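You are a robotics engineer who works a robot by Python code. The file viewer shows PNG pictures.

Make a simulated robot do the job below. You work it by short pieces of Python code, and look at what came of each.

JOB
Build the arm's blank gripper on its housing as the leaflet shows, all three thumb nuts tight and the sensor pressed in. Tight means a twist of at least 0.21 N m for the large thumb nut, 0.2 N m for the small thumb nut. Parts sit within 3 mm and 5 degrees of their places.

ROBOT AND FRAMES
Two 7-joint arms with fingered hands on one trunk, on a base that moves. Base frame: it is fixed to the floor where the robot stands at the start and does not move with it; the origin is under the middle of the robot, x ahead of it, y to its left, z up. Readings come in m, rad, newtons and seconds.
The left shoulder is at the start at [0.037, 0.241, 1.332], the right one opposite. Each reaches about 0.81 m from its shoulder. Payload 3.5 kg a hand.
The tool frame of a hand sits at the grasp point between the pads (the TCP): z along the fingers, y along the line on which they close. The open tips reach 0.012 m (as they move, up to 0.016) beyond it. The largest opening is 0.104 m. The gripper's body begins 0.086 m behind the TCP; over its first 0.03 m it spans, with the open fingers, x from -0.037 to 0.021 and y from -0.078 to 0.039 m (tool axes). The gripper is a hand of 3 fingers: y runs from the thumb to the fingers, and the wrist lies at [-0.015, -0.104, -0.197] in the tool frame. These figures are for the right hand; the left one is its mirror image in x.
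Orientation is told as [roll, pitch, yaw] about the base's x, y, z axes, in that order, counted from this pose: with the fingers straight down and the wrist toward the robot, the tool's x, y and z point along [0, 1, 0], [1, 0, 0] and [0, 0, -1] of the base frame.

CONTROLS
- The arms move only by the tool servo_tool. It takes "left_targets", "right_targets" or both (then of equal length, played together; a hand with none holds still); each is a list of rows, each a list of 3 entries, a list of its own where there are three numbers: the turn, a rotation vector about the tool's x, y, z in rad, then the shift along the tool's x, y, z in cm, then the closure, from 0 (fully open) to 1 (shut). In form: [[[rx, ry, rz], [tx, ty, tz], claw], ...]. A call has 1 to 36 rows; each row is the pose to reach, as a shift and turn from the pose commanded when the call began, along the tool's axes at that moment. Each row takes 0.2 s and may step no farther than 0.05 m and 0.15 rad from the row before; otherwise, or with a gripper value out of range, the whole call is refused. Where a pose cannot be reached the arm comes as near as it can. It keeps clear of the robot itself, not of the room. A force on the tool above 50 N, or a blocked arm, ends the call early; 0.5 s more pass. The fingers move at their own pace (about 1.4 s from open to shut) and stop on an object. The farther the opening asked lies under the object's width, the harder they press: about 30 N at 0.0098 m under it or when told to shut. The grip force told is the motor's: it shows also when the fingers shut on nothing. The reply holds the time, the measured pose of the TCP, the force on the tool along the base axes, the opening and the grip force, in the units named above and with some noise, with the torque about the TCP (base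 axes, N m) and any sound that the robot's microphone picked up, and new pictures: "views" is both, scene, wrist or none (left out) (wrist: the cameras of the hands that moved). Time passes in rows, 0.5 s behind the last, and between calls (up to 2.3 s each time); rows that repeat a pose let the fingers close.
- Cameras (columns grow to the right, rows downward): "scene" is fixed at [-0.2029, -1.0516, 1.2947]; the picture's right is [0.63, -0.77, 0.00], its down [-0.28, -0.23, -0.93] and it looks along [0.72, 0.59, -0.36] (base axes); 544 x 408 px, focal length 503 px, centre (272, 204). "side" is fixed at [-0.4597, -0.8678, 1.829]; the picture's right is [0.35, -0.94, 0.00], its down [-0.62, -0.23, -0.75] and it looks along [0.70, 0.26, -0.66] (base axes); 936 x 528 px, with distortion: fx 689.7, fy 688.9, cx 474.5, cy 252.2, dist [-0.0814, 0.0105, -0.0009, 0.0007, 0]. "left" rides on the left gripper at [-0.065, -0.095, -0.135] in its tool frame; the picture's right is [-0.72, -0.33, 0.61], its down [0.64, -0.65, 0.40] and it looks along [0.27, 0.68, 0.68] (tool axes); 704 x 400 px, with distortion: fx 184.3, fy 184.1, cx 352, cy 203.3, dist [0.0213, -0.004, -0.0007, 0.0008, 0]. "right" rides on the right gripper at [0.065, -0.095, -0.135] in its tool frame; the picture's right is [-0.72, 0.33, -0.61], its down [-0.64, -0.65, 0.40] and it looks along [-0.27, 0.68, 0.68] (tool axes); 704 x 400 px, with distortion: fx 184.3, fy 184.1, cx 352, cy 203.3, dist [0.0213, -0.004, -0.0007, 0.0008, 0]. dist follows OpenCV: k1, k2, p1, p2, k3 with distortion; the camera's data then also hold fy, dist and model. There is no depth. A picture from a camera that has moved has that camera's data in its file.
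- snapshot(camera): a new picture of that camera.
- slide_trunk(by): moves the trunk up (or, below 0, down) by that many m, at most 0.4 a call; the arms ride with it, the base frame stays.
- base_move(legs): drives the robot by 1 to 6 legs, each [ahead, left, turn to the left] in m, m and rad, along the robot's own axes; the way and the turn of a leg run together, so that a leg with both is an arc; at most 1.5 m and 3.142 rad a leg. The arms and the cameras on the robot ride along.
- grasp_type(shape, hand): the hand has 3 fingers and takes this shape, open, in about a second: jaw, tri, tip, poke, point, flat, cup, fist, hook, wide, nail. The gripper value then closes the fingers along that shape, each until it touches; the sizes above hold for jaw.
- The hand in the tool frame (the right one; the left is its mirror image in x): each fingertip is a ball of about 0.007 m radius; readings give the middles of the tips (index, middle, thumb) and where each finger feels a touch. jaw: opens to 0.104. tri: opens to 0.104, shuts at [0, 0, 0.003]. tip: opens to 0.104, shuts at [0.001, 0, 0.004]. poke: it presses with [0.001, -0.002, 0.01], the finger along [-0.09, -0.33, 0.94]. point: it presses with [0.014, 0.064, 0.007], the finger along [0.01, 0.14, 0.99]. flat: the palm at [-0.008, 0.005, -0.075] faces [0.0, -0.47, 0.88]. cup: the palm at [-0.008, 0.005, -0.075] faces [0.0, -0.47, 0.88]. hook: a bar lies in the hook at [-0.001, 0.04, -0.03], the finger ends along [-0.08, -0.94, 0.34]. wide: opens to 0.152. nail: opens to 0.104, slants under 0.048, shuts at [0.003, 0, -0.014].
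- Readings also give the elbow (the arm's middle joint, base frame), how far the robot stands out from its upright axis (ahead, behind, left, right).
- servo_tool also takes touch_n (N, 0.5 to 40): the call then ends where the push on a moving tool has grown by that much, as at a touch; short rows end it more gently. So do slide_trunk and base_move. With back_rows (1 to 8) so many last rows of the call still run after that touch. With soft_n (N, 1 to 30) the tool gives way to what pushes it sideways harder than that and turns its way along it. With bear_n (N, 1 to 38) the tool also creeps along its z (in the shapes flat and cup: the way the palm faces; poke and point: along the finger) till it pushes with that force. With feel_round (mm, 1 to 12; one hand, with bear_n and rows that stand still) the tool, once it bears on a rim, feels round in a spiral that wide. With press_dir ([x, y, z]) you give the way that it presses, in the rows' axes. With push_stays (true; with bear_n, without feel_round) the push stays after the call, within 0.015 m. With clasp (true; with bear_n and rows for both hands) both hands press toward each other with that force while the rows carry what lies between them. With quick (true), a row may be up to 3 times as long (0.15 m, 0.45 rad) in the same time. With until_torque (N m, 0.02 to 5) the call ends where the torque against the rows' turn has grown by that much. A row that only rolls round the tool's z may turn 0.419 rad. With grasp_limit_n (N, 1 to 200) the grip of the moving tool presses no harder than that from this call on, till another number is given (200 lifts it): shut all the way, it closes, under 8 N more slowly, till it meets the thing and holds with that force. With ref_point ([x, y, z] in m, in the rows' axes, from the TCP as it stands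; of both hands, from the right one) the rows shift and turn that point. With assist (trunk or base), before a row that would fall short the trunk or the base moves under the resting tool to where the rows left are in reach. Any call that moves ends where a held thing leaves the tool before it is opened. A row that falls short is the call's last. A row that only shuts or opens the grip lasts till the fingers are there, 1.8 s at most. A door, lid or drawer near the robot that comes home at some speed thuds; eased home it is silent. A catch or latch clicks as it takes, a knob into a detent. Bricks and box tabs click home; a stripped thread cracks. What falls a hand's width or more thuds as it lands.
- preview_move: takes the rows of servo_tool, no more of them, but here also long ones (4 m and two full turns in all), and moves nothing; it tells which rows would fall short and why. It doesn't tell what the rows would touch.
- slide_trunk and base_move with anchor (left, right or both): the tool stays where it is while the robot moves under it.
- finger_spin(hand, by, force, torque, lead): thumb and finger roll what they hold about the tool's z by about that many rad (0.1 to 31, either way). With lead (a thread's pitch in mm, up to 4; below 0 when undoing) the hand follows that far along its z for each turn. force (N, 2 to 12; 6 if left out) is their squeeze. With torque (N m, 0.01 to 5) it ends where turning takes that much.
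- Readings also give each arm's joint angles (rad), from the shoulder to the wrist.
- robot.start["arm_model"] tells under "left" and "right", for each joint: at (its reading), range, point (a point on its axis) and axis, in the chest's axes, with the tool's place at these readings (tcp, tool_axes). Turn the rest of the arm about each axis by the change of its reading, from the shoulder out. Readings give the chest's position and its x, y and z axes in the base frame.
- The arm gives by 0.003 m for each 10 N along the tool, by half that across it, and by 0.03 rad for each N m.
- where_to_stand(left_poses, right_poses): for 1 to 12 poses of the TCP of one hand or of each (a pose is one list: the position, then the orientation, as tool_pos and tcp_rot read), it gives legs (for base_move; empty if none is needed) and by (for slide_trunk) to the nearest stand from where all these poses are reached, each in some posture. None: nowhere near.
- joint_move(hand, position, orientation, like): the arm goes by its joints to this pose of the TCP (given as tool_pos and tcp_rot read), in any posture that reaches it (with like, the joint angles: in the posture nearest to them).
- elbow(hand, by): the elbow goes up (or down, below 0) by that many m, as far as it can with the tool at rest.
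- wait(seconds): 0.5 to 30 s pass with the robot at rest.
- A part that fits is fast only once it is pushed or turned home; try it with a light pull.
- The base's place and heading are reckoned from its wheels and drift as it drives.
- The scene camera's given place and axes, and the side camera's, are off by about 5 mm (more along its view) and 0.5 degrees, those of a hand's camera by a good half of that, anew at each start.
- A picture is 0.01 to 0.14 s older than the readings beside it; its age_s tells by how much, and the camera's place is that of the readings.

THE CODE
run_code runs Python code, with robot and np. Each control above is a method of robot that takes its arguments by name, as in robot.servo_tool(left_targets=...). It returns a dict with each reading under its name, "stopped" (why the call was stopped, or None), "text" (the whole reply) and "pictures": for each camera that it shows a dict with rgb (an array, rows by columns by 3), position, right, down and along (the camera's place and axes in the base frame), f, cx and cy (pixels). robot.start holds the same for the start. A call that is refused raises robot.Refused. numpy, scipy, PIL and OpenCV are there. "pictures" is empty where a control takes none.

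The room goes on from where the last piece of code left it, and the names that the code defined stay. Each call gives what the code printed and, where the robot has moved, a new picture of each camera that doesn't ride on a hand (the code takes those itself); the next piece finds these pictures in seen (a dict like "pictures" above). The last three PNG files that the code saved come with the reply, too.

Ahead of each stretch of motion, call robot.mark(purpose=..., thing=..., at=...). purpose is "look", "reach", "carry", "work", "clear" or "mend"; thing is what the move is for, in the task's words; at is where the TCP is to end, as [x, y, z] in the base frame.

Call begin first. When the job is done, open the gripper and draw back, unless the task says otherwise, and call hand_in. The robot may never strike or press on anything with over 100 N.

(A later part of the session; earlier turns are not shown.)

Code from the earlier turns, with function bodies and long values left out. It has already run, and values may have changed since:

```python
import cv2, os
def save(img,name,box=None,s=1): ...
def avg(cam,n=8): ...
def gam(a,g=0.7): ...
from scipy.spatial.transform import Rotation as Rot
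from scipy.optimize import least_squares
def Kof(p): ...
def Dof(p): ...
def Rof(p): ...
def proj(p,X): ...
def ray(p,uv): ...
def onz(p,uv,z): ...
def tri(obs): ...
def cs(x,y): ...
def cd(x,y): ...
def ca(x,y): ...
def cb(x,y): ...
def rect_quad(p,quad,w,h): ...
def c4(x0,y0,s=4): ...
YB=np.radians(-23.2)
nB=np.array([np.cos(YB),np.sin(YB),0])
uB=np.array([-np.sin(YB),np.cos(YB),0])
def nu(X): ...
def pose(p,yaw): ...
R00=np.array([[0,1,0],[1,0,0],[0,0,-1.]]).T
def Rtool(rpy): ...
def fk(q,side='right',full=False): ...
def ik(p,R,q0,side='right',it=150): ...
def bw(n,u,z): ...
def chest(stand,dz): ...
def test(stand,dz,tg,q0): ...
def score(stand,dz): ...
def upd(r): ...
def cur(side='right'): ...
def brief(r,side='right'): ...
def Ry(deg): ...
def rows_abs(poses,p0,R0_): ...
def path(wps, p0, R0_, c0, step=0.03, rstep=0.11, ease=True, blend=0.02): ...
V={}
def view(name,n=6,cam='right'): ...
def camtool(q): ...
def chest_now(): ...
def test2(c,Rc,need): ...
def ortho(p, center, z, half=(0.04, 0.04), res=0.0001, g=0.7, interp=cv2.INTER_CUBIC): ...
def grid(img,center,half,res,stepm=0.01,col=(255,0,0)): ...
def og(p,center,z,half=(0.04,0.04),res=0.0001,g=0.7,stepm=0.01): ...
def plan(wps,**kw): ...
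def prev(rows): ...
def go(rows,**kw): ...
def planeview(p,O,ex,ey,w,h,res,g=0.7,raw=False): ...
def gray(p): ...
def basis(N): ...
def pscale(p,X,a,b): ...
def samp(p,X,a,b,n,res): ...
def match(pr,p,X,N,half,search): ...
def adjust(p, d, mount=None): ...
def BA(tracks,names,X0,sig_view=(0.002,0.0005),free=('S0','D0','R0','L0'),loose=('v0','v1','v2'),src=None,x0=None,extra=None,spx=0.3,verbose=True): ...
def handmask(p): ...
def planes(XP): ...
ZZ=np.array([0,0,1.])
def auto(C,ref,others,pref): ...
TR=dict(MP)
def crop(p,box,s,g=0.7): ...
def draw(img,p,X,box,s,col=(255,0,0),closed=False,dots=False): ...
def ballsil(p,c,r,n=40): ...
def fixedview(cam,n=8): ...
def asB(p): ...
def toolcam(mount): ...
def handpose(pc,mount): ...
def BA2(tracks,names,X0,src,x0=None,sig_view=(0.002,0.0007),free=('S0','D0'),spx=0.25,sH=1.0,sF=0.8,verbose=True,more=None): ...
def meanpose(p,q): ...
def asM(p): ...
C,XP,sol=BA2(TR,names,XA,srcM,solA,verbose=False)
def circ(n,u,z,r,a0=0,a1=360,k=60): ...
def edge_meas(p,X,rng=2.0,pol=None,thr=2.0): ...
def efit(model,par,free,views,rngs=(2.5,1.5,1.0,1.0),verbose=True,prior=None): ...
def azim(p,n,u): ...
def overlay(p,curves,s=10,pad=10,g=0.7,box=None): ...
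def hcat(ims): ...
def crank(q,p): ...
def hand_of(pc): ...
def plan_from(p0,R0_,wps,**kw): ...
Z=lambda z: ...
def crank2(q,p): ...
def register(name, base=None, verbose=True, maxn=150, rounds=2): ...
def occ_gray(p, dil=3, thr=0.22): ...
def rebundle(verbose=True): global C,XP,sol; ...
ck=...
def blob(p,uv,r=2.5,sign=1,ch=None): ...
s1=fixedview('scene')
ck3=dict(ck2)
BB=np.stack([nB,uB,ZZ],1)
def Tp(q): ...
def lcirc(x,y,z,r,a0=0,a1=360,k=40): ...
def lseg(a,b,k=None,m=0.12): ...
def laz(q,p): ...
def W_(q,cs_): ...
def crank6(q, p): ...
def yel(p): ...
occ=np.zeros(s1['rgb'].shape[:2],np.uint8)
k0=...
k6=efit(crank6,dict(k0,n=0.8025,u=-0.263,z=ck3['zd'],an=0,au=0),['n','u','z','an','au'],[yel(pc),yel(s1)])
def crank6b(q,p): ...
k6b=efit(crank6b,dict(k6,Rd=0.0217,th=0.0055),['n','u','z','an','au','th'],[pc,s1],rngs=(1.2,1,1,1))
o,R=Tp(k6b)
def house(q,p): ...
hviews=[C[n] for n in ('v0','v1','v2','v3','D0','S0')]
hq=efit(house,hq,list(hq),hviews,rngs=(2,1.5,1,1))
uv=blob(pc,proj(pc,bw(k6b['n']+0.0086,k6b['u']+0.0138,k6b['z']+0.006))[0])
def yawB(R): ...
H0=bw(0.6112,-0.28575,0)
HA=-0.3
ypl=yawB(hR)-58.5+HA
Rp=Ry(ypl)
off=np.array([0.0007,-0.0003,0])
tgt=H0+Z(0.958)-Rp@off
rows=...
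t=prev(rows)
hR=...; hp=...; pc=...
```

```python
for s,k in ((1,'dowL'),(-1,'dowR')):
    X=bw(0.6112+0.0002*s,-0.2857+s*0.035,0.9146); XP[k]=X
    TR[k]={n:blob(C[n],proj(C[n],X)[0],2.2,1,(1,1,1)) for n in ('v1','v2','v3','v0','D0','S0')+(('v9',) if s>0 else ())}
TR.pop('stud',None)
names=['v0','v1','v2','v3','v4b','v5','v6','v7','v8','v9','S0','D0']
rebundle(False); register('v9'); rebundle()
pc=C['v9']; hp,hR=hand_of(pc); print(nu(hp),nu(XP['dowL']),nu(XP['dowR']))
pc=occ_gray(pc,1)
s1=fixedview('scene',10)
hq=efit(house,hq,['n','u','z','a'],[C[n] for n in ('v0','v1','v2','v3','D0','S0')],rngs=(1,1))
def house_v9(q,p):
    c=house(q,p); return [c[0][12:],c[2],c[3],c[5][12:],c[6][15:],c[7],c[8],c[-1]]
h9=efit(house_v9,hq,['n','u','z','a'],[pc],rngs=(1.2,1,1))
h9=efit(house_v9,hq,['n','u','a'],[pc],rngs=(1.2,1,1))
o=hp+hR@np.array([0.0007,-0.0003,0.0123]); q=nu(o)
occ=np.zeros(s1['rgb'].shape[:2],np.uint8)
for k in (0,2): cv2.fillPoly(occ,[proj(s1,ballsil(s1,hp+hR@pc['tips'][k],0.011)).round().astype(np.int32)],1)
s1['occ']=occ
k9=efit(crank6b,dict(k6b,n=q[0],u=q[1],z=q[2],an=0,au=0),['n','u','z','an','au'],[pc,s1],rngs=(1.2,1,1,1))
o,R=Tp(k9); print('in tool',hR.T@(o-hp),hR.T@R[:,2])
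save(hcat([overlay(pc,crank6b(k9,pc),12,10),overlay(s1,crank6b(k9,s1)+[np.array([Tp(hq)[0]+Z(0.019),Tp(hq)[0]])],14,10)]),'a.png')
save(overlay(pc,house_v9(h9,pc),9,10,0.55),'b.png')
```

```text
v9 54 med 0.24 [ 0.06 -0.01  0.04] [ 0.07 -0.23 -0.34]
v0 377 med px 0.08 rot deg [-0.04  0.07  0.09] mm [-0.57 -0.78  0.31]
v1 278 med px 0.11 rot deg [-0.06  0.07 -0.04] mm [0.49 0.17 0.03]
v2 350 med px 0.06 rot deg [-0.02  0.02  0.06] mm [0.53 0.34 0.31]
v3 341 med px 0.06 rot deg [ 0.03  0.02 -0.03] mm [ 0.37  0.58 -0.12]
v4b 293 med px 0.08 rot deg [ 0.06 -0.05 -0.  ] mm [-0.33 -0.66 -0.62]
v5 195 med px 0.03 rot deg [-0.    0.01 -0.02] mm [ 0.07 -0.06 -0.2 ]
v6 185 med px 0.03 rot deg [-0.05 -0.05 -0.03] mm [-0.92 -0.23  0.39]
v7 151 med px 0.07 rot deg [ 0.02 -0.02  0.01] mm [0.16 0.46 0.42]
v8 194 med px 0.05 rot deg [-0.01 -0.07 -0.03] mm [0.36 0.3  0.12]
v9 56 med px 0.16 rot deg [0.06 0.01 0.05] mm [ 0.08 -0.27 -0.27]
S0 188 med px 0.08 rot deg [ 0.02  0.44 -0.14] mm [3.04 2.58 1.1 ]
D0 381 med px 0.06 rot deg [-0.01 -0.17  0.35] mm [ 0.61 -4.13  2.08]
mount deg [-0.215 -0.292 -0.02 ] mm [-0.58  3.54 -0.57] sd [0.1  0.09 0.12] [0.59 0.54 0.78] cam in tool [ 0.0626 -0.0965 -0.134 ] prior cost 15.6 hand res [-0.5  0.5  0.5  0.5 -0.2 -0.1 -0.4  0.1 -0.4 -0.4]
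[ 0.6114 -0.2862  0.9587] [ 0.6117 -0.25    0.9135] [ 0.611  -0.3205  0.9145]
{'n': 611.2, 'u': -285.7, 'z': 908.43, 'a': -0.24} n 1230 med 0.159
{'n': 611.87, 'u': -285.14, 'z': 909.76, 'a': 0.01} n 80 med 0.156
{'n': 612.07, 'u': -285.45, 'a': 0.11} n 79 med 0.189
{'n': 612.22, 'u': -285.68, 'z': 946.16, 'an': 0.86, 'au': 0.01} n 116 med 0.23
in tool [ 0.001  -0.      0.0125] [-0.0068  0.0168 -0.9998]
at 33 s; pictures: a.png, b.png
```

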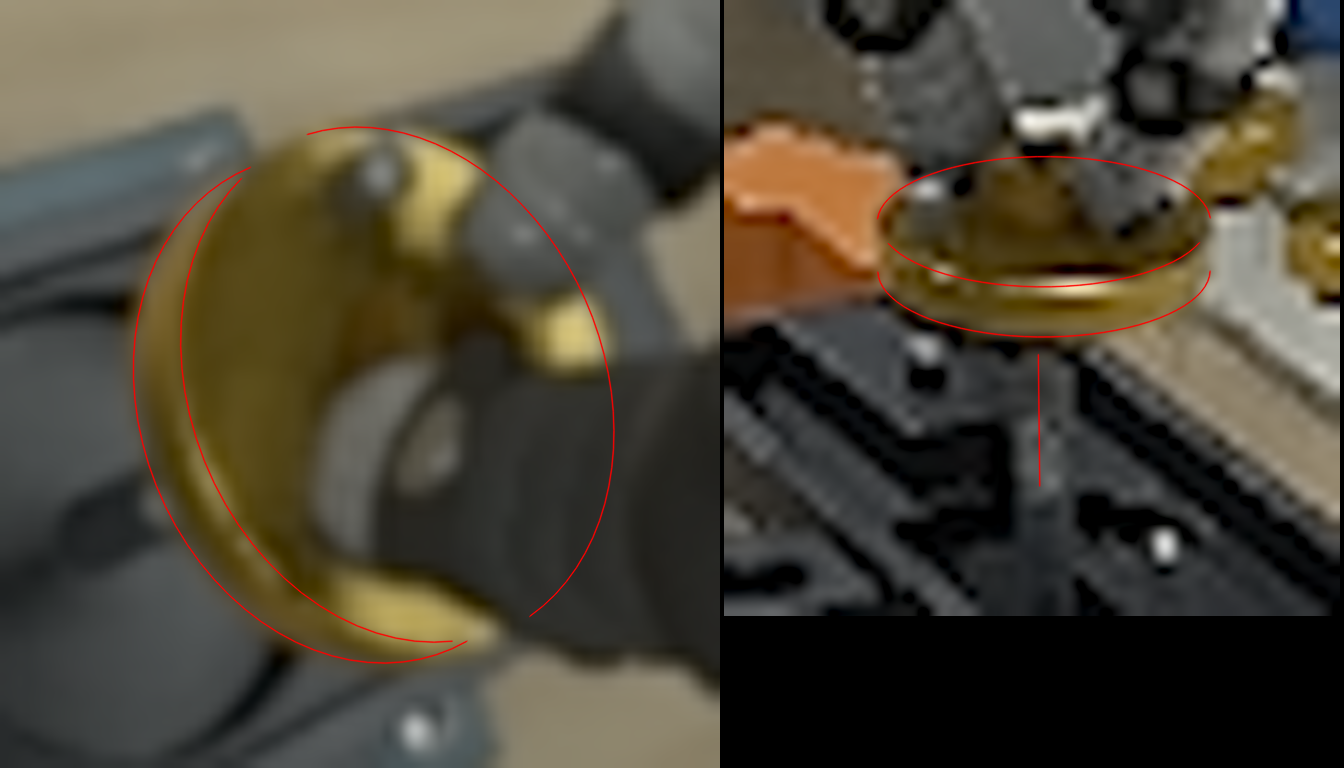

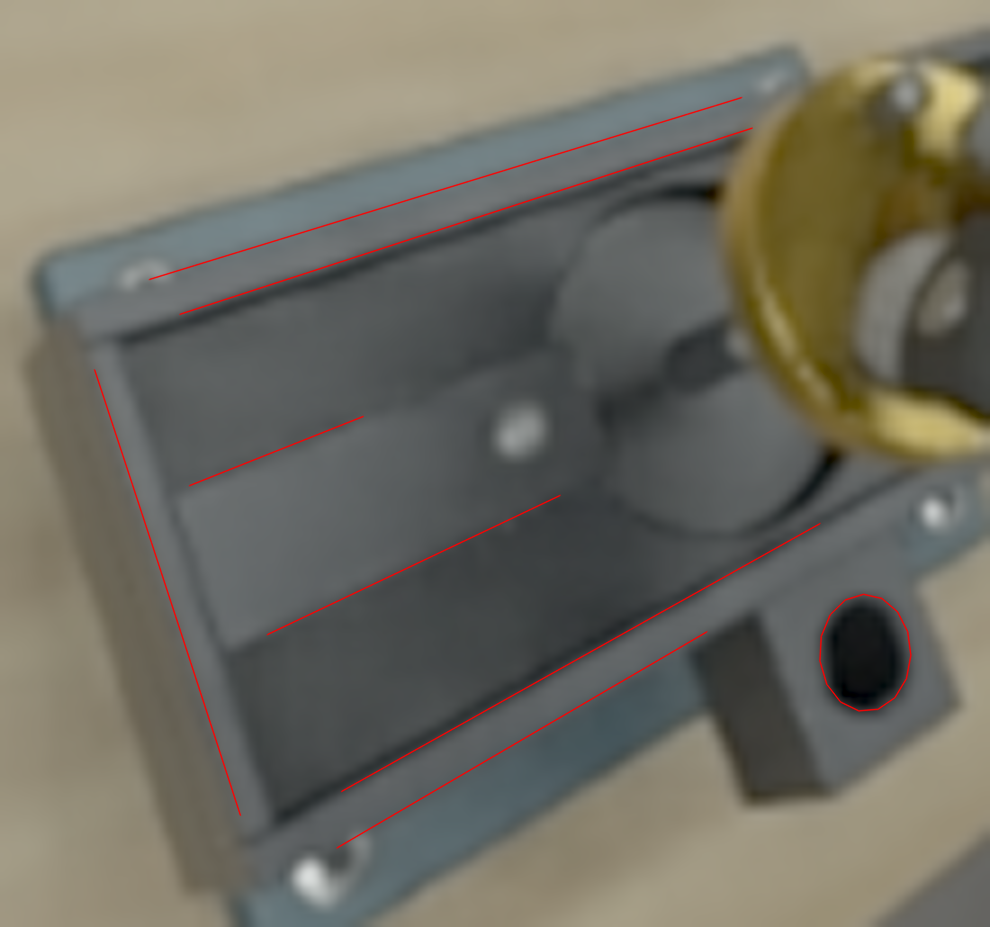

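```python
uv=blob(pc,proj(pc,bw(k9['n']+0.0163,k9['u'],k9['z']+0.005))[0],2)
for z in (0.004,0.005,0.006):
    q=nu(onz(pc,uv,k9['z']+z)); d=q[:2]-[k9['n'],k9['u']]; print(z,np.linalg.norm(d),np.degrees(np.arctan2(d[1],d[0])))
base=hp+(-0.0006)*nB+0.0001*uB; base[2]=0
Rp=Ry(yawB(hR)-0.3)
zs=[0.954,0.950,0.9475,0.9455,0.9435,0.941,0.937,0.932,0.927,0.923,0.920,0.918,0.916,0.9145,0.913,0.912,0.911]
rows=rows_abs([(base+Z(z),Rp,1) for z in zs],hp,hR); t=prev(rows)
if 'every row' in t['text']:
    robot.mark(purpose='carry',thing='crank disc',at=(base+Z(0.912)).tolist())
    r=go(rows,touch_n=3); print(r['right_fingertips'])
    v=view('v10',10); pc=register('v10'); hp,hR=hand_of(pc); print(nu(hp),yawB(hR)); s1=fixedview('scene')
    save(hcat([crop(pc,(280,190,400,300),8,0.6),crop(s1,(235,180,305,260),10,0.6)]),'a.png')
```

```text
0.004 0.016191352471088896 -8.052890840061236
0.005 0.015951414692558345 -5.197780903770745
0.006 0.01575223491817038 -2.2630116962368847
17 ['every row is in reach']
t=36.3 stop=None nu=[ 0.6095 -0.287   0.911 ] rpy=[-0.17  0.17] yawB=-55.87 F=[1.4, -0.7, -0.6] M=[0.01, -0.01, 0.03] gap=0.008 gf=12.0 q=[1.946, 0.45, -1.997, 1.965, 1.309, -1.756, 2.63]
    right_touch: [[0.0005, 0.0064, 0.0041], -, [0.0, -0.0081, 0.0034]]
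    right joints allow a turn about the tool's z of: [0.524, -1.92]
[[0.0008, 0.0106, 0.0039], [-0.0087, -0.0034, -0.059], [-0.0003, -0.0125, 0.0029]]
v10 25 med 0.3 [ 0.01 -0.13 -0.08] [ 0.82  0.45 -0.3 ]
[ 0.611  -0.2857  0.9109] -55.94314430251393
at 36 s; pictures: scene, side, a.png
```

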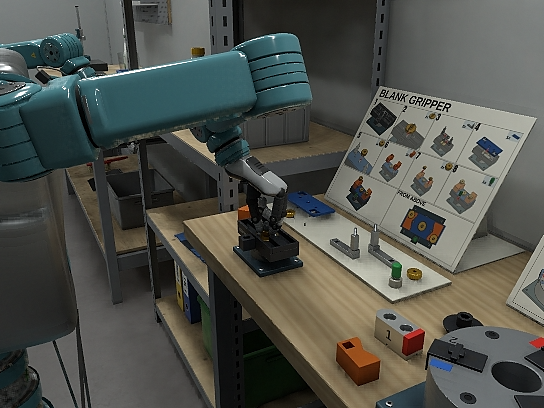

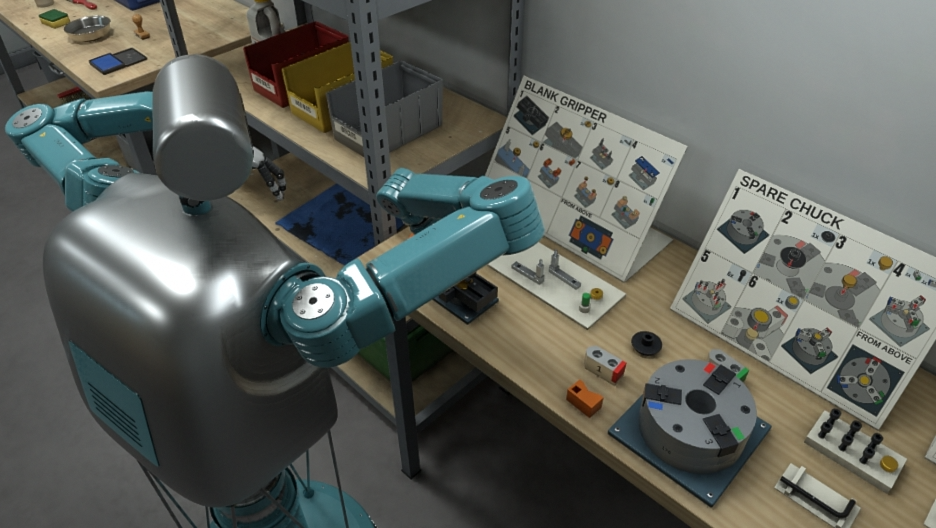

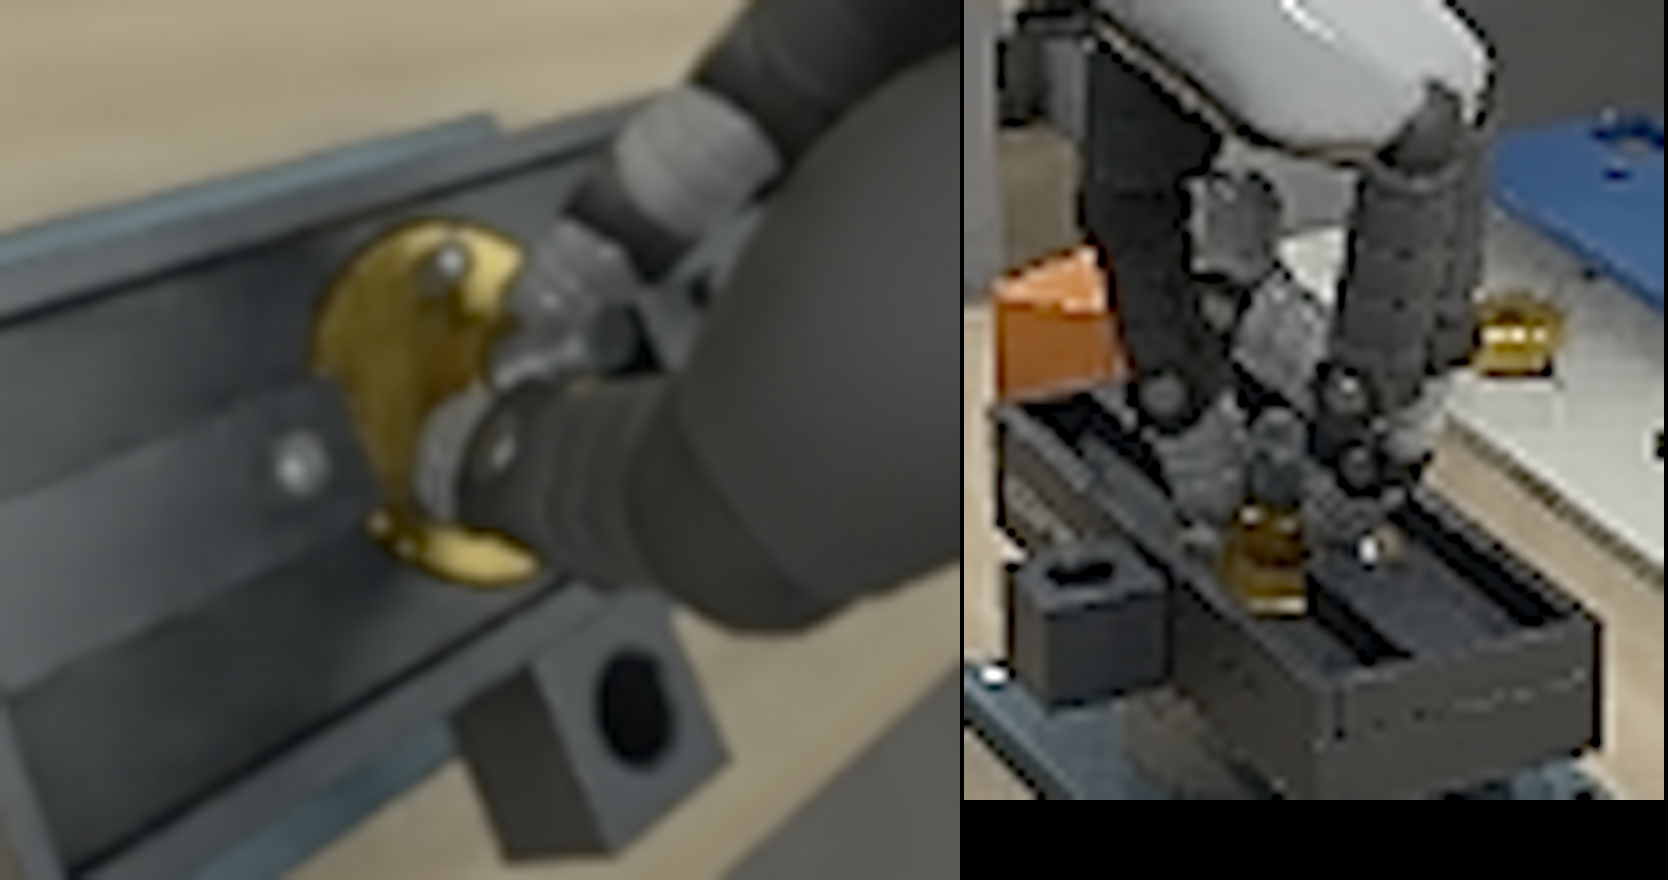

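```python
pc=occ_gray(C['v10'],1)
h10=efit(house_v9,hq,['n','u','a'],[pc],rngs=(1.2,1,1))
def ctop(q,p): return W_(q,[lcirc(0,0,0,q['Rd'],-15,62,20),lcirc(0,0,0,q['Rd'],122,185,20)])
k10=efit(ctop,dict(n=0.6115,u=-0.2856,z=0.8984,Rd=0.0213),['n','u'],[yel(pc)],rngs=(1.5,1,1))
uv=blob(pc,proj(pc,bw(k10['n']+0.0163,k10['u'],k10['z']+0.005))[0],2)
for z in (0.004,0.005,0.006):
    q=nu(onz(pc,uv,k10['z']+z)); d=q[:2]-[k10['n'],k10['u']]; print(z,np.linalg.norm(d),np.degrees(np.arctan2(d[1],d[0])))
pin=lambda q,z: W_(q,[lcirc(0.016,0,0,0.0028),lcirc(0.016,0,z,0.0028)])
ims=[overlay(pc,ctop(k10,pc)+pin(dict(k10,a=0),0.006),14,6,0.6)]
p4=adjust(asM(V['v4']),sol['v4b'],sol['mount']); k4=dict(n=ck['n'],u=ck['u'],z=0.8658,a=58,Rd=0.0213)
ims.append(overlay(p4,W_(k4,[lcirc(0,0,0,0.0213)])+pin(k4,0.006)+pin(dict(k4,a=238),0.006),14,6,0.6))
save(hcat(ims),'a.png')
```

```text
{'n': 611.76, 'u': -284.95, 'a': -0.18} n 60 med 0.16
{'n': 611.13, 'u': -285.98} n 17 med 0.093
0.004 0.01667449757236455 -3.560495069880988
0.005 0.016513189214686246 -0.7685156872493323
0.006 0.016391809017392227 2.0716525324214987
at 36 s; pictures: a.png
```

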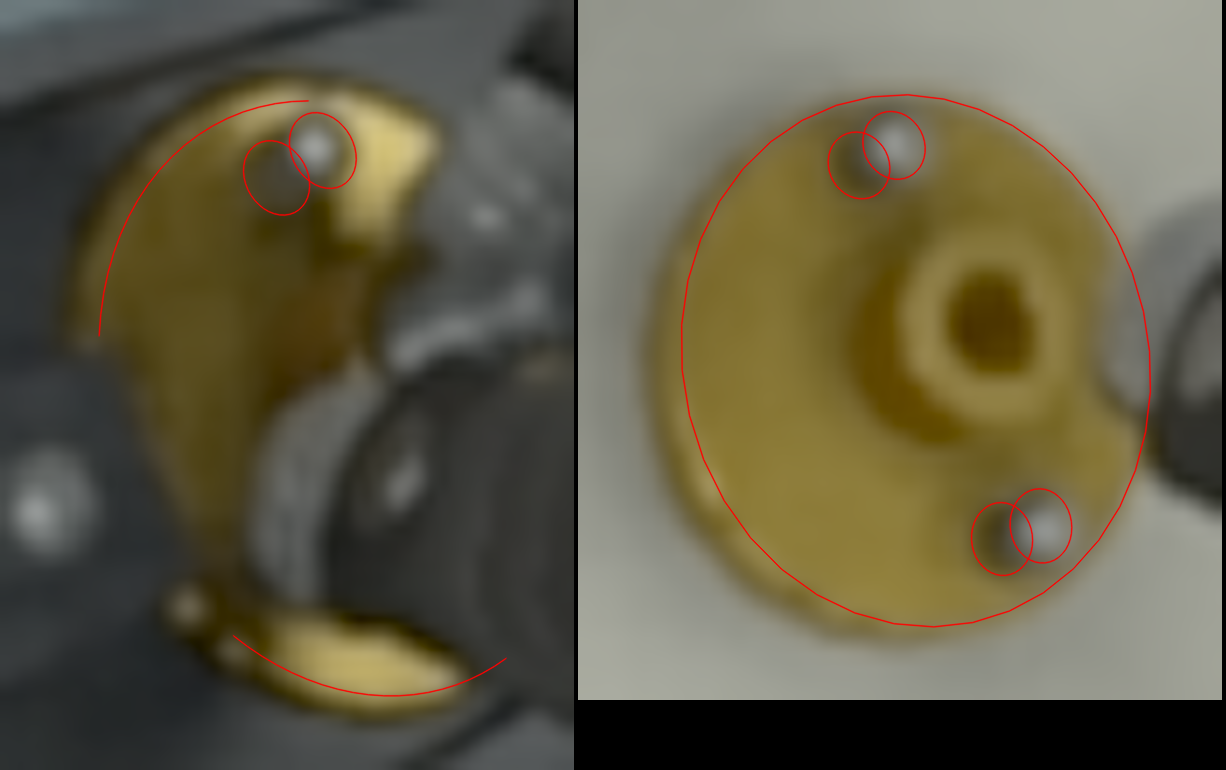

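```python
def rel(dz_list,claw,dn=0,du=0):
    p0,R0_=cur(); return rows_abs([(p0+dn*nB+du*uB+Z(z),R0_,claw) for z in dz_list],p0,R0_)
r=go(rel([-0.001,-0.002,-0.003,-0.004,-0.005],1),touch_n=2.5); print(r['right_fingertips'])
v=view('v11',8); pc=register('v11'); hp,hR=hand_of(pc); print(nu(hp),yawB(hR))
save(crop(pc,(280,190,400,300),8,0.6),'a.png')
save(hcat([crop(C['v4b'],(330,280,450,365),7),crop(C['v6'],(310,285,440,380),6)]),'b.png')
```

```text
t=37.6 stop=stopped in row 4 (right hand): the force on the tool changed by as much as was asked; the commanded pose now lies on the row's line, as far along as the tool got nu=[ 0.6107 -0.2857  0.9104] rpy=[-0.17  0.17] yawB=-55.87 F=[0.7, -0.4, 0.5] M=[0.0, -0.02, 0.0] gap=0.008 gf=12.1 q=[1.943, 0.45, -1.998, 1.963, 1.306, -1.754, 2.63]
    right_touch: [[0.0011, 0.0074, 0.0051], -, [0.0, -0.0082, 0.0035]]
    right joints allow a turn about the tool's z of: [0.524, -1.92]
    stopped in row 4 (right hand): the force on the tool changed by as much as was asked; the commanded pose now lies on the row's line, as far along as the tool got
[[0.0008, 0.0106, 0.0039], [-0.0087, -0.0034, -0.059], [-0.0003, -0.0125, 0.0029]]
v11 22 med 0.32 [ 0.06 -0.17  0.01] [-0.55  0.09 -1.2 ]
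[ 0.6111 -0.2861  0.909 ] -55.866447077008495
at 38 s; pictures: scene, side, a.png, b.png
```

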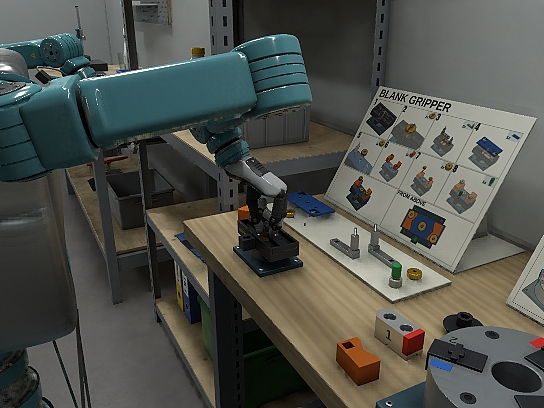

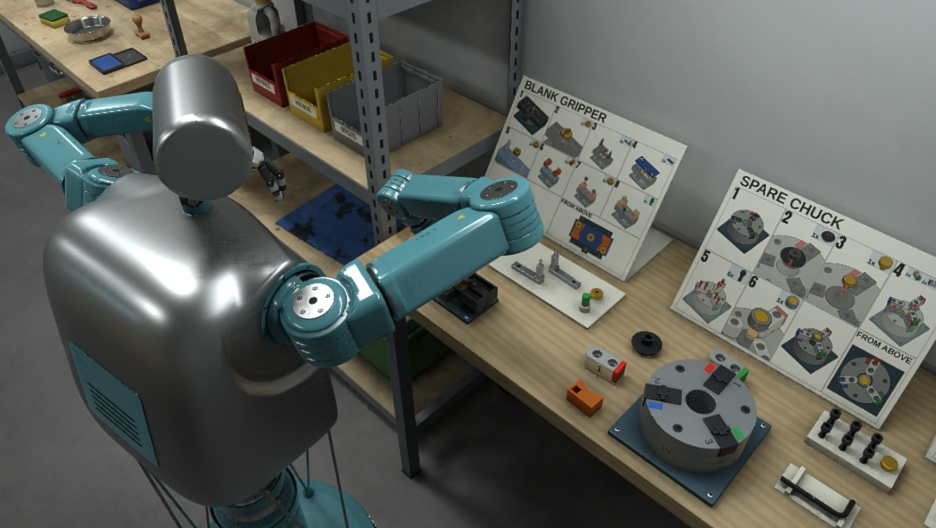

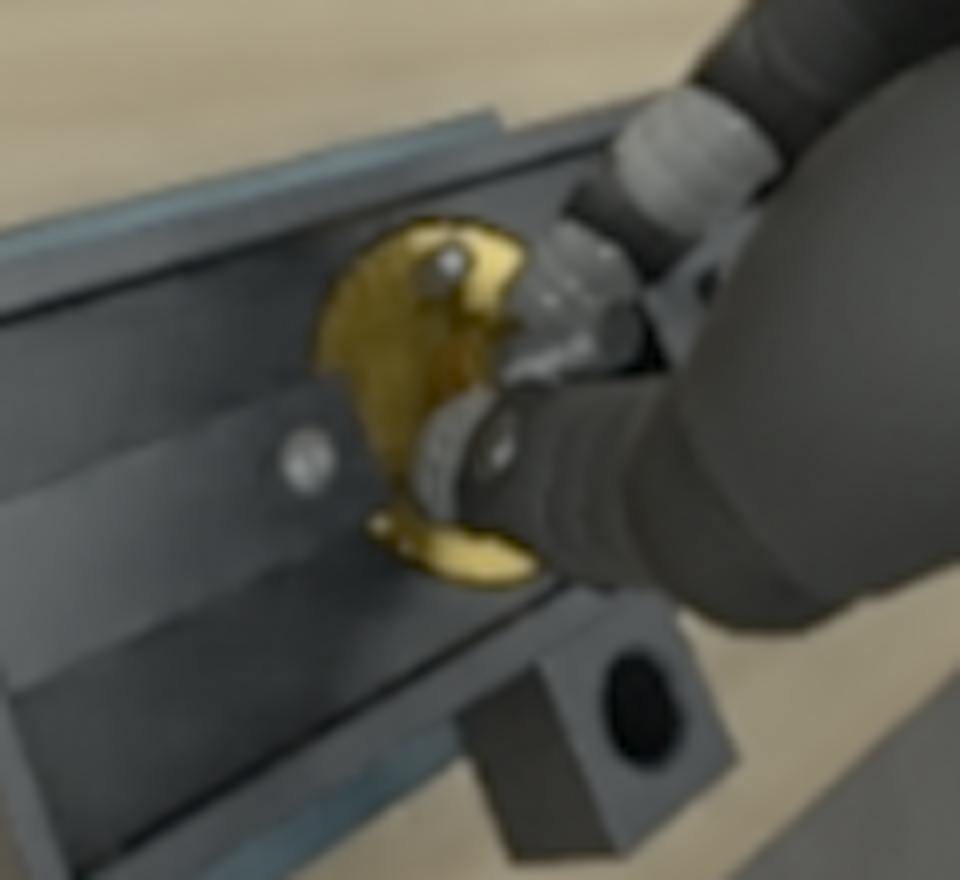

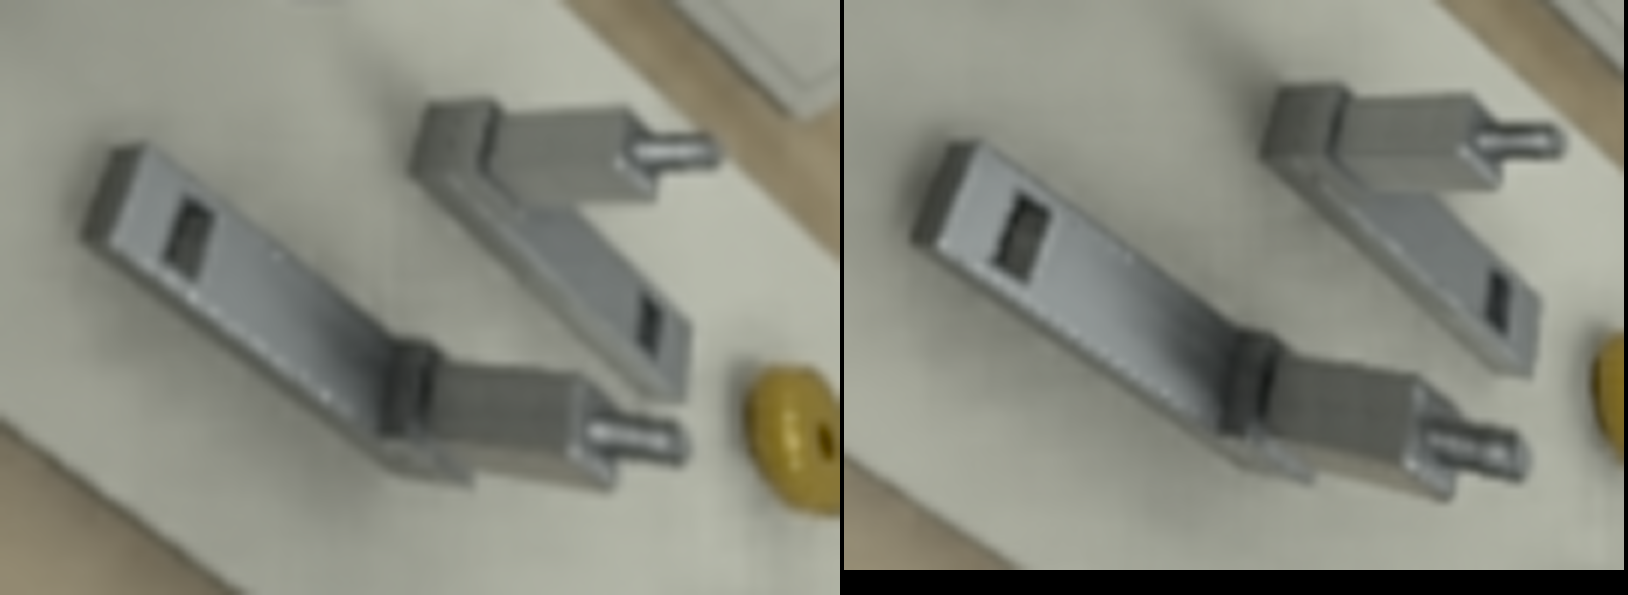

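```python
def box_edges(lo,hi,ks,which=None):
    lo=np.array(lo,float);hi=np.array(hi,float); out=[]
    for ax in range(3):
        a,b=[i for i in range(3) if i!=ax]
        for sa in (0,1):
            for sb in (0,1):
                p=lo.copy(); p[a]=(lo,hi)[sa][a]; p[b]=(lo,hi)[sb][b]; q=p.copy(); q[ax]=hi[ax]
                if which and not which(ax,sa,sb): continue
                out.append(lseg(p,q,ks[ax],0.2 if ks[ax]<8 else 0.08))
    return out
def occluded(cam,X,boxes,eps=0.0004):
    d=cam-X; res=np.zeros(len(X),bool)
    for lo,hi in boxes:
        lo=np.array(lo)+eps; hi=np.array(hi)-eps
        with np.errstate(divide='ignore',invalid='ignore'):
            t1=(lo-X)/d; t2=(hi-X)/d
        tn=np.minimum(t1,t2).max(1); tf=np.maximum(t1,t2).min(1); res|=(tn<tf)&(tf>0)&(tn<1)
    return res
def visible(model,q,p):
    cs_,boxes=model(q,p); o,R=Tp(q); cam=R.T@(p['position']-o)
    return [~occluded(cam,c,boxes,0.00005) for c in cs_]
def efit2(model,par,free,views,rngs=(2.0,1.2,1.0,1.0),verbose=True,prior=None,thr=3):
    par=dict(par)
    for rg in rngs:
        ms=[]
        for p in views:
            vis=visible(model,par,p); m=[]
            for X,vi in zip(W_(par,model(par,p)[0]),vis):
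                uv,nrm,ok=edge_meas(p,X,rg,thr=thr) if vi.any() else (np.zeros((len(X),2)),np.zeros((len(X),2)),vi); m.append((uv,nrm,ok&vi))
            ms.append([np.concatenate([a[i] for a in m]) for i in range(3)])
        def f(x):
            q=dict(par); q.update(zip(free,x)); out=[]
            for p,(uv,nrm,ok) in zip(views,ms):
                X=np.concatenate(W_(q,model(q,p)[0])); out.append(((proj(p,X[ok])-uv[ok])*nrm[ok]).sum(1))
            if prior: out.append(np.array([(q[k]-v)/s*0.3 for k,(v,s) in prior.items()]))
            return np.concatenate(out)
        x0=np.array([par[k] for k in free],float); s=least_squares(f,x0,loss='soft_l1',f_scale=0.15,x_scale=[1 if k.startswith('a') else 1e-3 for k in free],max_nfev=15); par.update(zip(free,map(float,s.x)))
    if verbose: print({k:round(par[k]*(1 if k.startswith('a') else 1000),2) for k in free},'n',len(s.fun),'med',np.median(np.abs(s.fun)).round(3))
    return par
def viscurves(model,q,p):
    out=[]
    for X,vi in zip(W_(q,model(q,p)[0]),visible(model,q,p)):
        idx=np.flatnonzero(vi)
        if len(idx)>1:
            for seg in np.split(idx,np.flatnonzero(np.diff(idx)>1)+1):
                if len(seg)>1: out.append(X[seg])
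    return out
def cylsil(q,p,x,y,r,z0,z1,k=6):
    o,R=Tp(q); c=R.T@(p['position']-o); a=np.arctan2(c[1]-y,c[0]-x)
    return [lseg((x+s*r*np.sin(a),y-s*r*np.cos(a),z0),(x+s*r*np.sin(a),y-s*r*np.cos(a),z1),k,0.15) for s in (1,-1)]
def slide(q,p):
    w,hb,e0,e1,ys,sx,sy,hs,ph,zt,zs,rs=[q[k] for k in 'w hb e0 e1 ys sx sy hs ph zt zs rs'.split()]
    B1=((-w,-e0,0),(w,e1,hb)); B2=((-w,-e0,hb-0.001),(w,e0,hs)); B3=((-ph,-ph,hs-0.001),(ph,ph,zt))
    cs_=[lseg((s*w,e0,hb),(s*w,e1,hb),20,0.06) for s in (1,-1)]+[lseg((s*w,-e0,0),(s*w,e1,0),20,0.06) for s in (1,-1)]
    cs_+=[lseg((-w,y,z),(w,y,z),6,.2) for y,z in ((e1,hb),(e1,0),(-e0,0),(-e0,hs),(e0,hs))]
    cs_+=[lseg((s*w,-e0,0),(s*w,-e0,hs),6,.2) for s in (1,-1)]+[lseg((s*w,e1,0),(s*w,e1,hb),3,.3) for s in (1,-1)]+[lseg((s*w,-e0,hs),(s*w,e0,hs),5,.2) for s in (1,-1)]
    cs_+=[lseg((a*ph,b*ph,hs),(a*ph,b*ph,zt),10,.1) for a in (1,-1) for b in (1,-1)]
    cs_+=[lseg((s*sx,ys-sy,hb),(s*sx,ys+sy,hb),3,.3) for s in (1,-1)]+[lseg((-sx,ys+s*sy,hb),(sx,ys+s*sy,hb),5,.2) for s in (1,-1)]
    cs_+=cylsil(q,p,0,0,rs,zt+0.004,zs-0.001)
    return cs_,[B1,B2,B3]
vs=[C[n] for n in ('v4b','v5','v6','v7','v8','v0','v9','D0','S0')]
p1,e=tri([(C['S0'],cs(949,338)),(C['D0'],cd(876,451)),(C['v4b'],c4(330,280,7)(680,441))]); p2,e2=tri([(C['S0'],cs(1089,311)),(C['D0'],cd(965,393)),(C['v4b'],c4(330,280,7)(712,153))])
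h1,_=tri([(C['S0'],cs(815,428)),(C['D0'],cd(740,485)),(C['v4b'],c4(330,280,7)(189,238))]); h2,_=tri([(C['S0'],cs(1197,562)),(C['D0'],cd(1075,579)),(C['v4b'],c4(330,280,7)(649,326))])
print(nu(p1),nu(h1),nu(p2),nu(h2),e,e2)
def ang(a,b): d=nu(b)-nu(a); return np.degrees(np.arctan2(-d[0],d[1]))
sq=dict(w=0.0075,hb=0.0095,e0=0.0075,e1=0.064,ys=0.054,sx=0.005,sy=0.003,hs=0.016,ph=0.0055,zt=0.046,zs=0.061,rs=0.0027,z=0.858)
sl1=dict(sq,n=nu(p1)[0],u=nu(p1)[1],a=ang(p1,h1)); sl2=dict(sq,n=nu(p2)[0],u=nu(p2)[1],a=ang(p2,h2))
sl1=efit2(slide,sl1,[k for k in sl1 if k not in('zt','zs')],vs)
sl2=efit2(slide,dict(sl1,n=sl2['n'],u=sl2['u'],a=sl2['a']),['n','u','a','z'],vs)
save(hcat([overlay(p,viscurves(slide,sl1,p)+viscurves(slide,sl2,p),s,6) for p,s in ((C['v6'],7),(C['S0'],9))]),'a.png')
```

```text
[ 0.75   -0.3714  0.9174] [ 0.7481 -0.3162  0.8685] [ 0.7932 -0.3744  0.9174] [ 0.7905 -0.4281  0.8681] [array([0.1, 0.1]), array([-0.1, -0.1]), array([0. , 0.1])] [array([0.1, 0. ]), array([-0.1,  0. ]), array([ 0.1, -0. ])]
{'w': 7.75, 'hb': 9.12, 'e0': 7.24, 'e1': 67.5, 'ys': 54.52, 'sx': 5.37, 'sy': 3.72, 'hs': 16.19, 'ph': 5.6, 'rs': 2.79, 'z': 858.76, 'n': 749.7, 'u': -370.99, 'a': 1.01} n 1207 med 0.165
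{'n': 793.42, 'u': -374.0, 'a': 177.08, 'z': 858.46} n 1205 med 0.183
at 38 s; pictures: a.png
```

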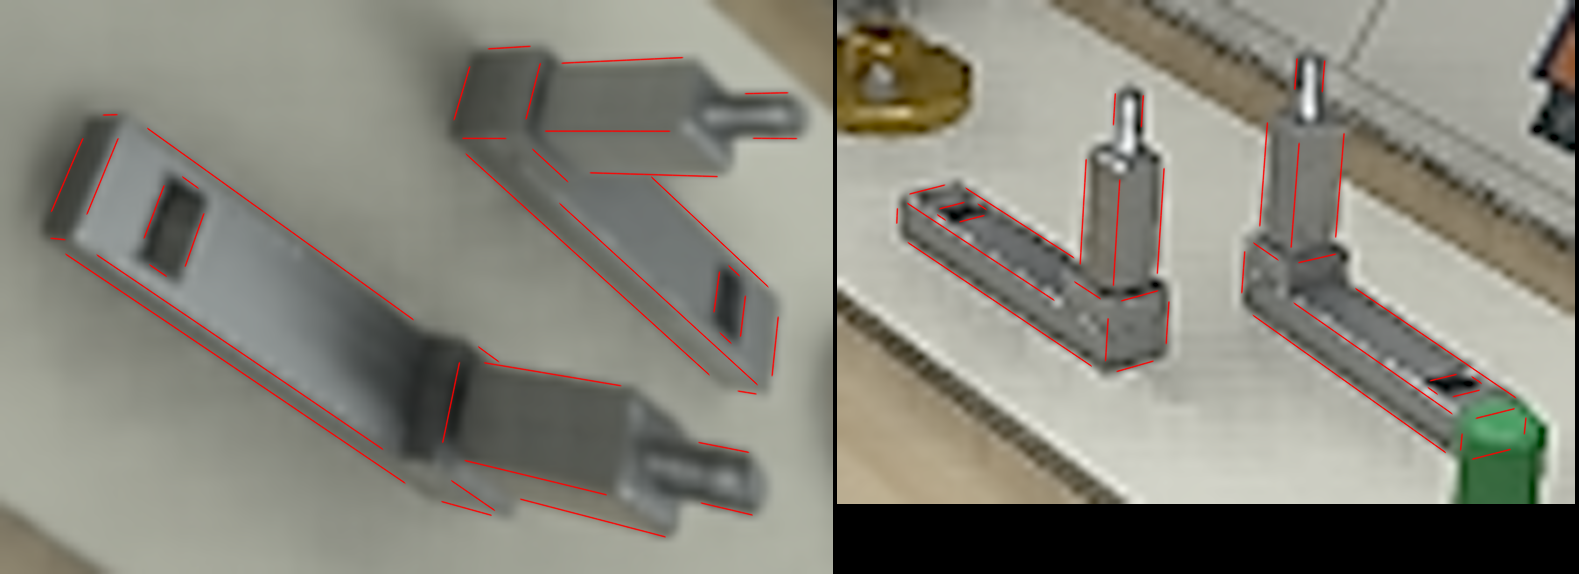

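```python
p0,R0_=cur()
robot.mark(purpose='clear',thing='crank disc',at=(p0+Z(0.035)).tolist())
r=go(rel([0.0003],0.8)+rel([0.001,0.008,0.02,0.035],0.8)); print(r['right_fingertips'])
v=view('v12',8); pc=register('v12')
tgt=bw(sl2['n'],sl2['u'],0.94); Rg=Ry(sl2['a']-180)
robot.mark(purpose='reach',thing='back slide',at=tgt.tolist())
rows=plan([(bw(0.63,-0.295,0.962),Ry(-50),0.8),(bw(0.77,-0.365,0.958),Ry(-7),0.79),(tgt,Rg,0.79)],step=0.03)
r=go(rows); print(r['right_fingertips'],nu(np.array(r['right_elbow'])))
v=view('v13',10); pc=register('v13'); hp,hR=hand_of(pc); print(nu(hp),yawB(hR))
s1=fixedview('scene')
save(hcat([crop(C['v12'],(260,200,380,310),7,0.6),crop(s1,(230,205,305,275),9,0.6)]),'a.png')
save(overlay(pc,viscurves(slide,sl1,pc)+viscurves(slide,sl2,pc),8,20),'b.png')
```

```text
t=39.9 stop=None nu=[ 0.6088 -0.2884  0.9444] rpy=[-0.17  0.23] yawB=-55.87 F=[-0.4, -0.7, -0.9] M=[0.01, -0.01, -0.01] gap=0.0204 gf=0.0 q=[2.004, 0.475, -1.946, 1.986, 1.368, -1.805, 2.595]
    right joints allow a turn about the tool's z of: [1.047, -5.236]
[[-0.0002, 0.0175, 0.004], [-0.0081, -0.0041, -0.0476], [0.0002, -0.0183, 0.0034]]
v12 40 med 0.24 [ 0.06 -0.02 -0.01] [ 0.63 -0.14  0.31]
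t=42.4 stop=None nu=[ 0.7943 -0.3723  0.9405] rpy=[-0.23  0.11] yawB=-2.98 F=[0.3, 0.8, -0.7] M=[-0.01, -0.03, 0.01] gap=0.0209 gf=0.0 q=[1.97, 0.791, -2.011, 1.529, 1.148, -0.967, 1.154]
    right joints allow a turn about the tool's z of: [1.571, -1.571]
[[-0.0002, 0.0175, 0.004], [-0.0081, -0.0041, -0.0476], [-0.0002, -0.019, 0.0027]] [ 0.4875 -0.5657  1.2015]
v13 115 med 0.14 [-0.03  0.16 -0.07] [0.69 0.   0.25]
[ 0.794  -0.3726  0.9404] -3.0838913930981846
at 42 s; pictures: scene, side, a.png, b.png
```

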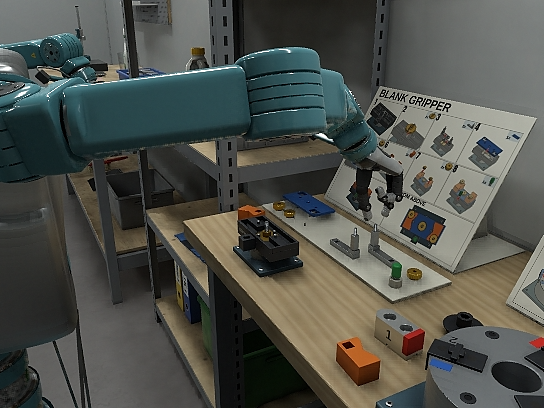

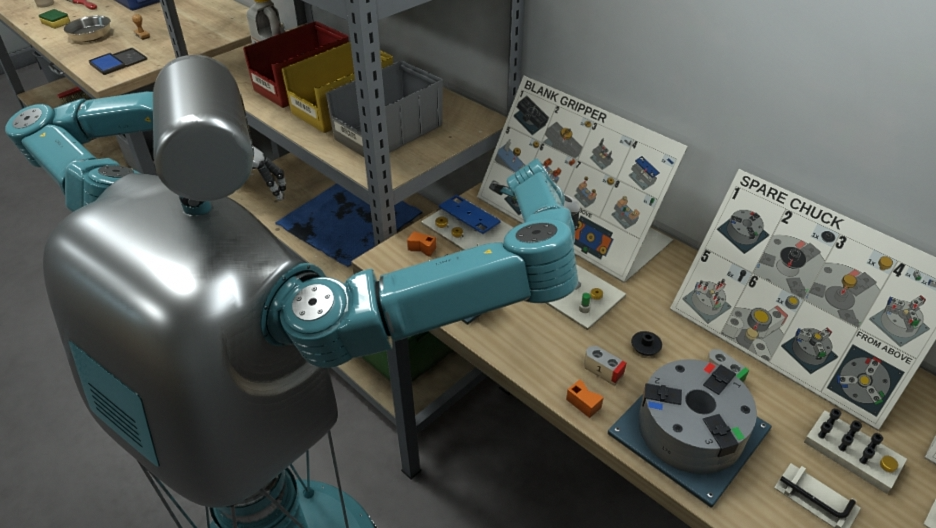

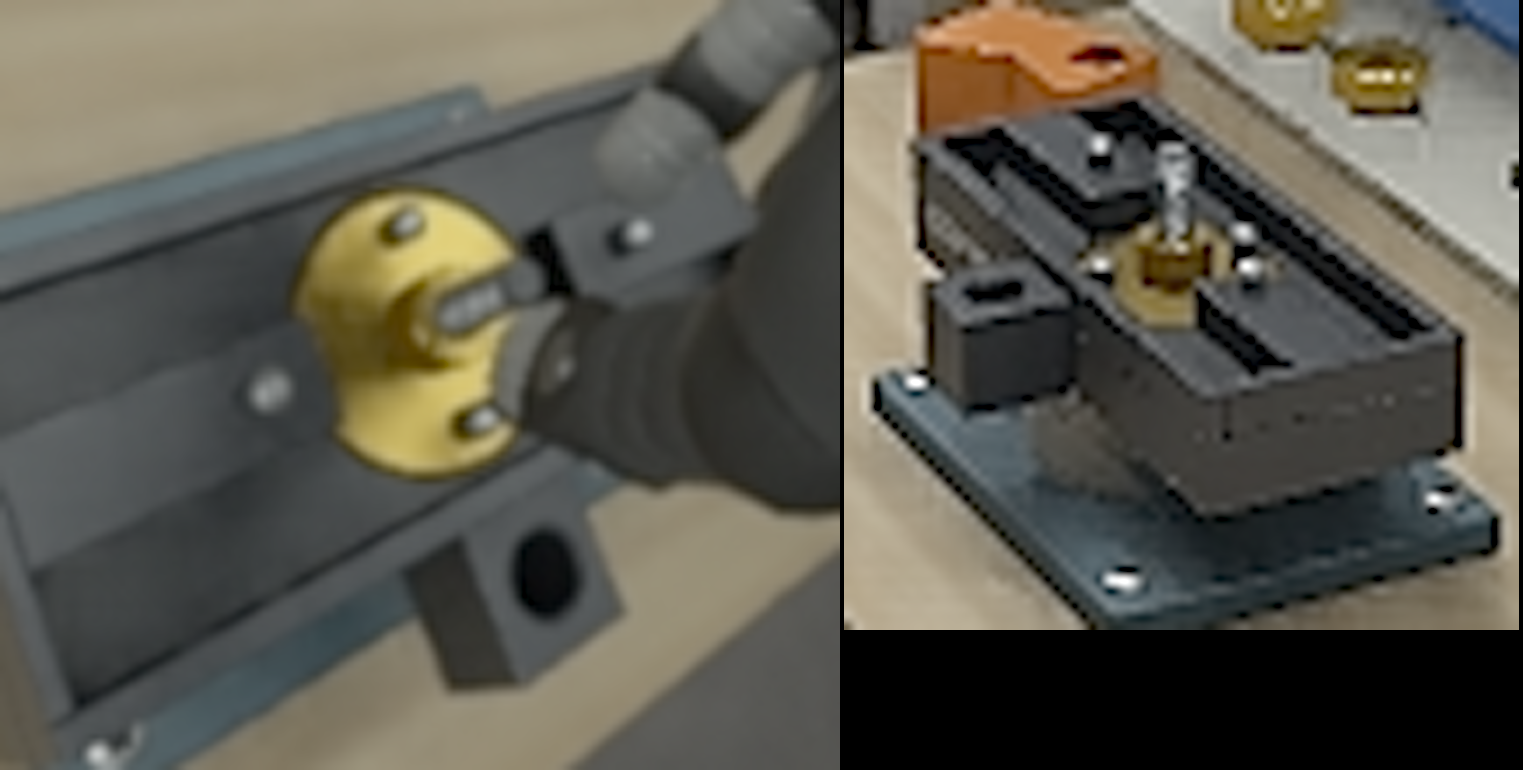

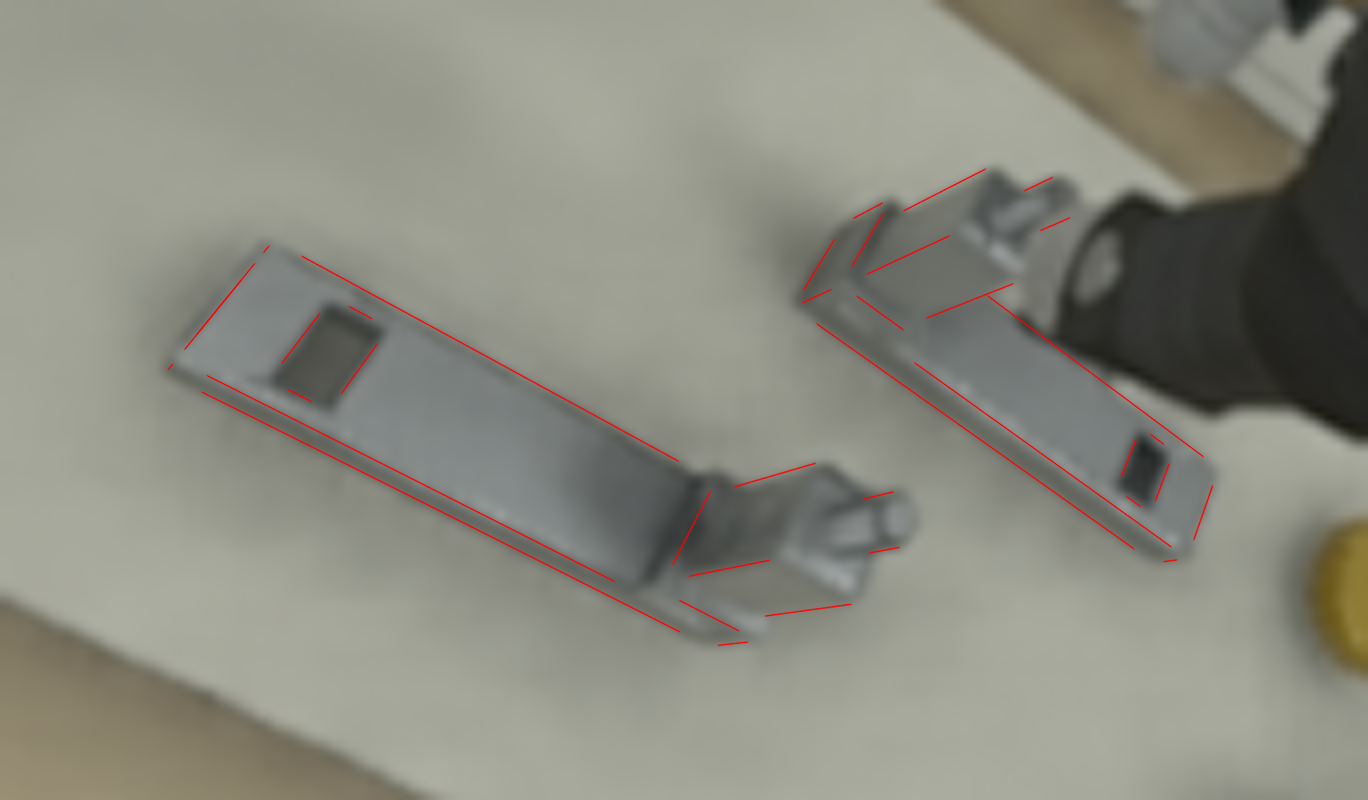

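```python
def house_any(q,p):
    o,R=Tp(q); return house(q,p)
p12=occ_gray(C['v12'],1); h12=efit(house_v9,hq,['n','u','a'],[p12],rngs=(1.2,1,1))
f7=c4(260,200,7); f9s=c4(230,205,9)
pb=blob(p12,f7(405,219),1.8); pf=blob(p12,f7(483,418),1.8)
sb=blob(s1,f9s(1243-844,232),1.5); sf=blob(s1,f9s(1102-844,268),1.5)
PB,e=tri([(p12,pb),(s1,sb)]); PF,e2=tri([(p12,pf),(s1,sf)]); print(nu(PB),nu(PF),e,e2)
for z in (0.903,0.904):
    a,b=nu(onz(p12,pb,z)),nu(onz(p12,pf,z)); print(a,b,np.degrees(np.arctan2(a[1]-b[1],a[0]-b[0])))
pc=occ_gray(C['v13'],3)
sl1=efit2(slide,dict(sl1,zt=0.044),[k for k in sl1 if k not in('zt','zs')],vs+[pc],rngs=(1,1))
sl2=efit2(slide,dict(sl1,n=sl2['n'],u=sl2['u'],a=sl2['a']),['n','u','a','z'],vs+[pc],rngs=(1,1))
s2=efit2(slide,sl2,['n','u','a'],[pc],rngs=(1,1))
s1_=efit2(slide,sl1,['n','u','a'],[pc],rngs=(1,1))
```

```text
{'n': 612.06, 'u': -285.27, 'a': 0.15} n 75 med 0.152
[ 0.6277 -0.2854  0.9047] [ 0.5951 -0.2849  0.9042] [array([ 0. , -0.1]), array([-0.,  0.])] [array([-0. ,  0.1]), array([ 0.1, -0. ])]
[ 0.6278 -0.2864  0.903 ] [ 0.5952 -0.2857  0.903 ] -1.316012528159713
[ 0.6277 -0.2858  0.904 ] [ 0.5952 -0.2851  0.904 ] -1.316012528159646
{'w': 7.74, 'hb': 9.21, 'e0': 7.37, 'e1': 67.96, 'ys': 54.45, 'sx': 5.4, 'sy': 3.76, 'hs': 16.41, 'ph': 5.58, 'rs': 2.81, 'z': 858.64, 'n': 749.69, 'u': -370.95, 'a': 1.02} n 1418 med 0.17
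{'n': 793.4, 'u': -373.91, 'a': 177.09, 'z': 858.39} n 1305 med 0.19
{'n': 793.43, 'u': -373.77, 'a': 176.73} n 95 med 0.159
{'n': 749.7, 'u': -370.96, 'a': 1.14} n 131 med 0.25
at 42 s; pictures: none, as the robot has not moved
```

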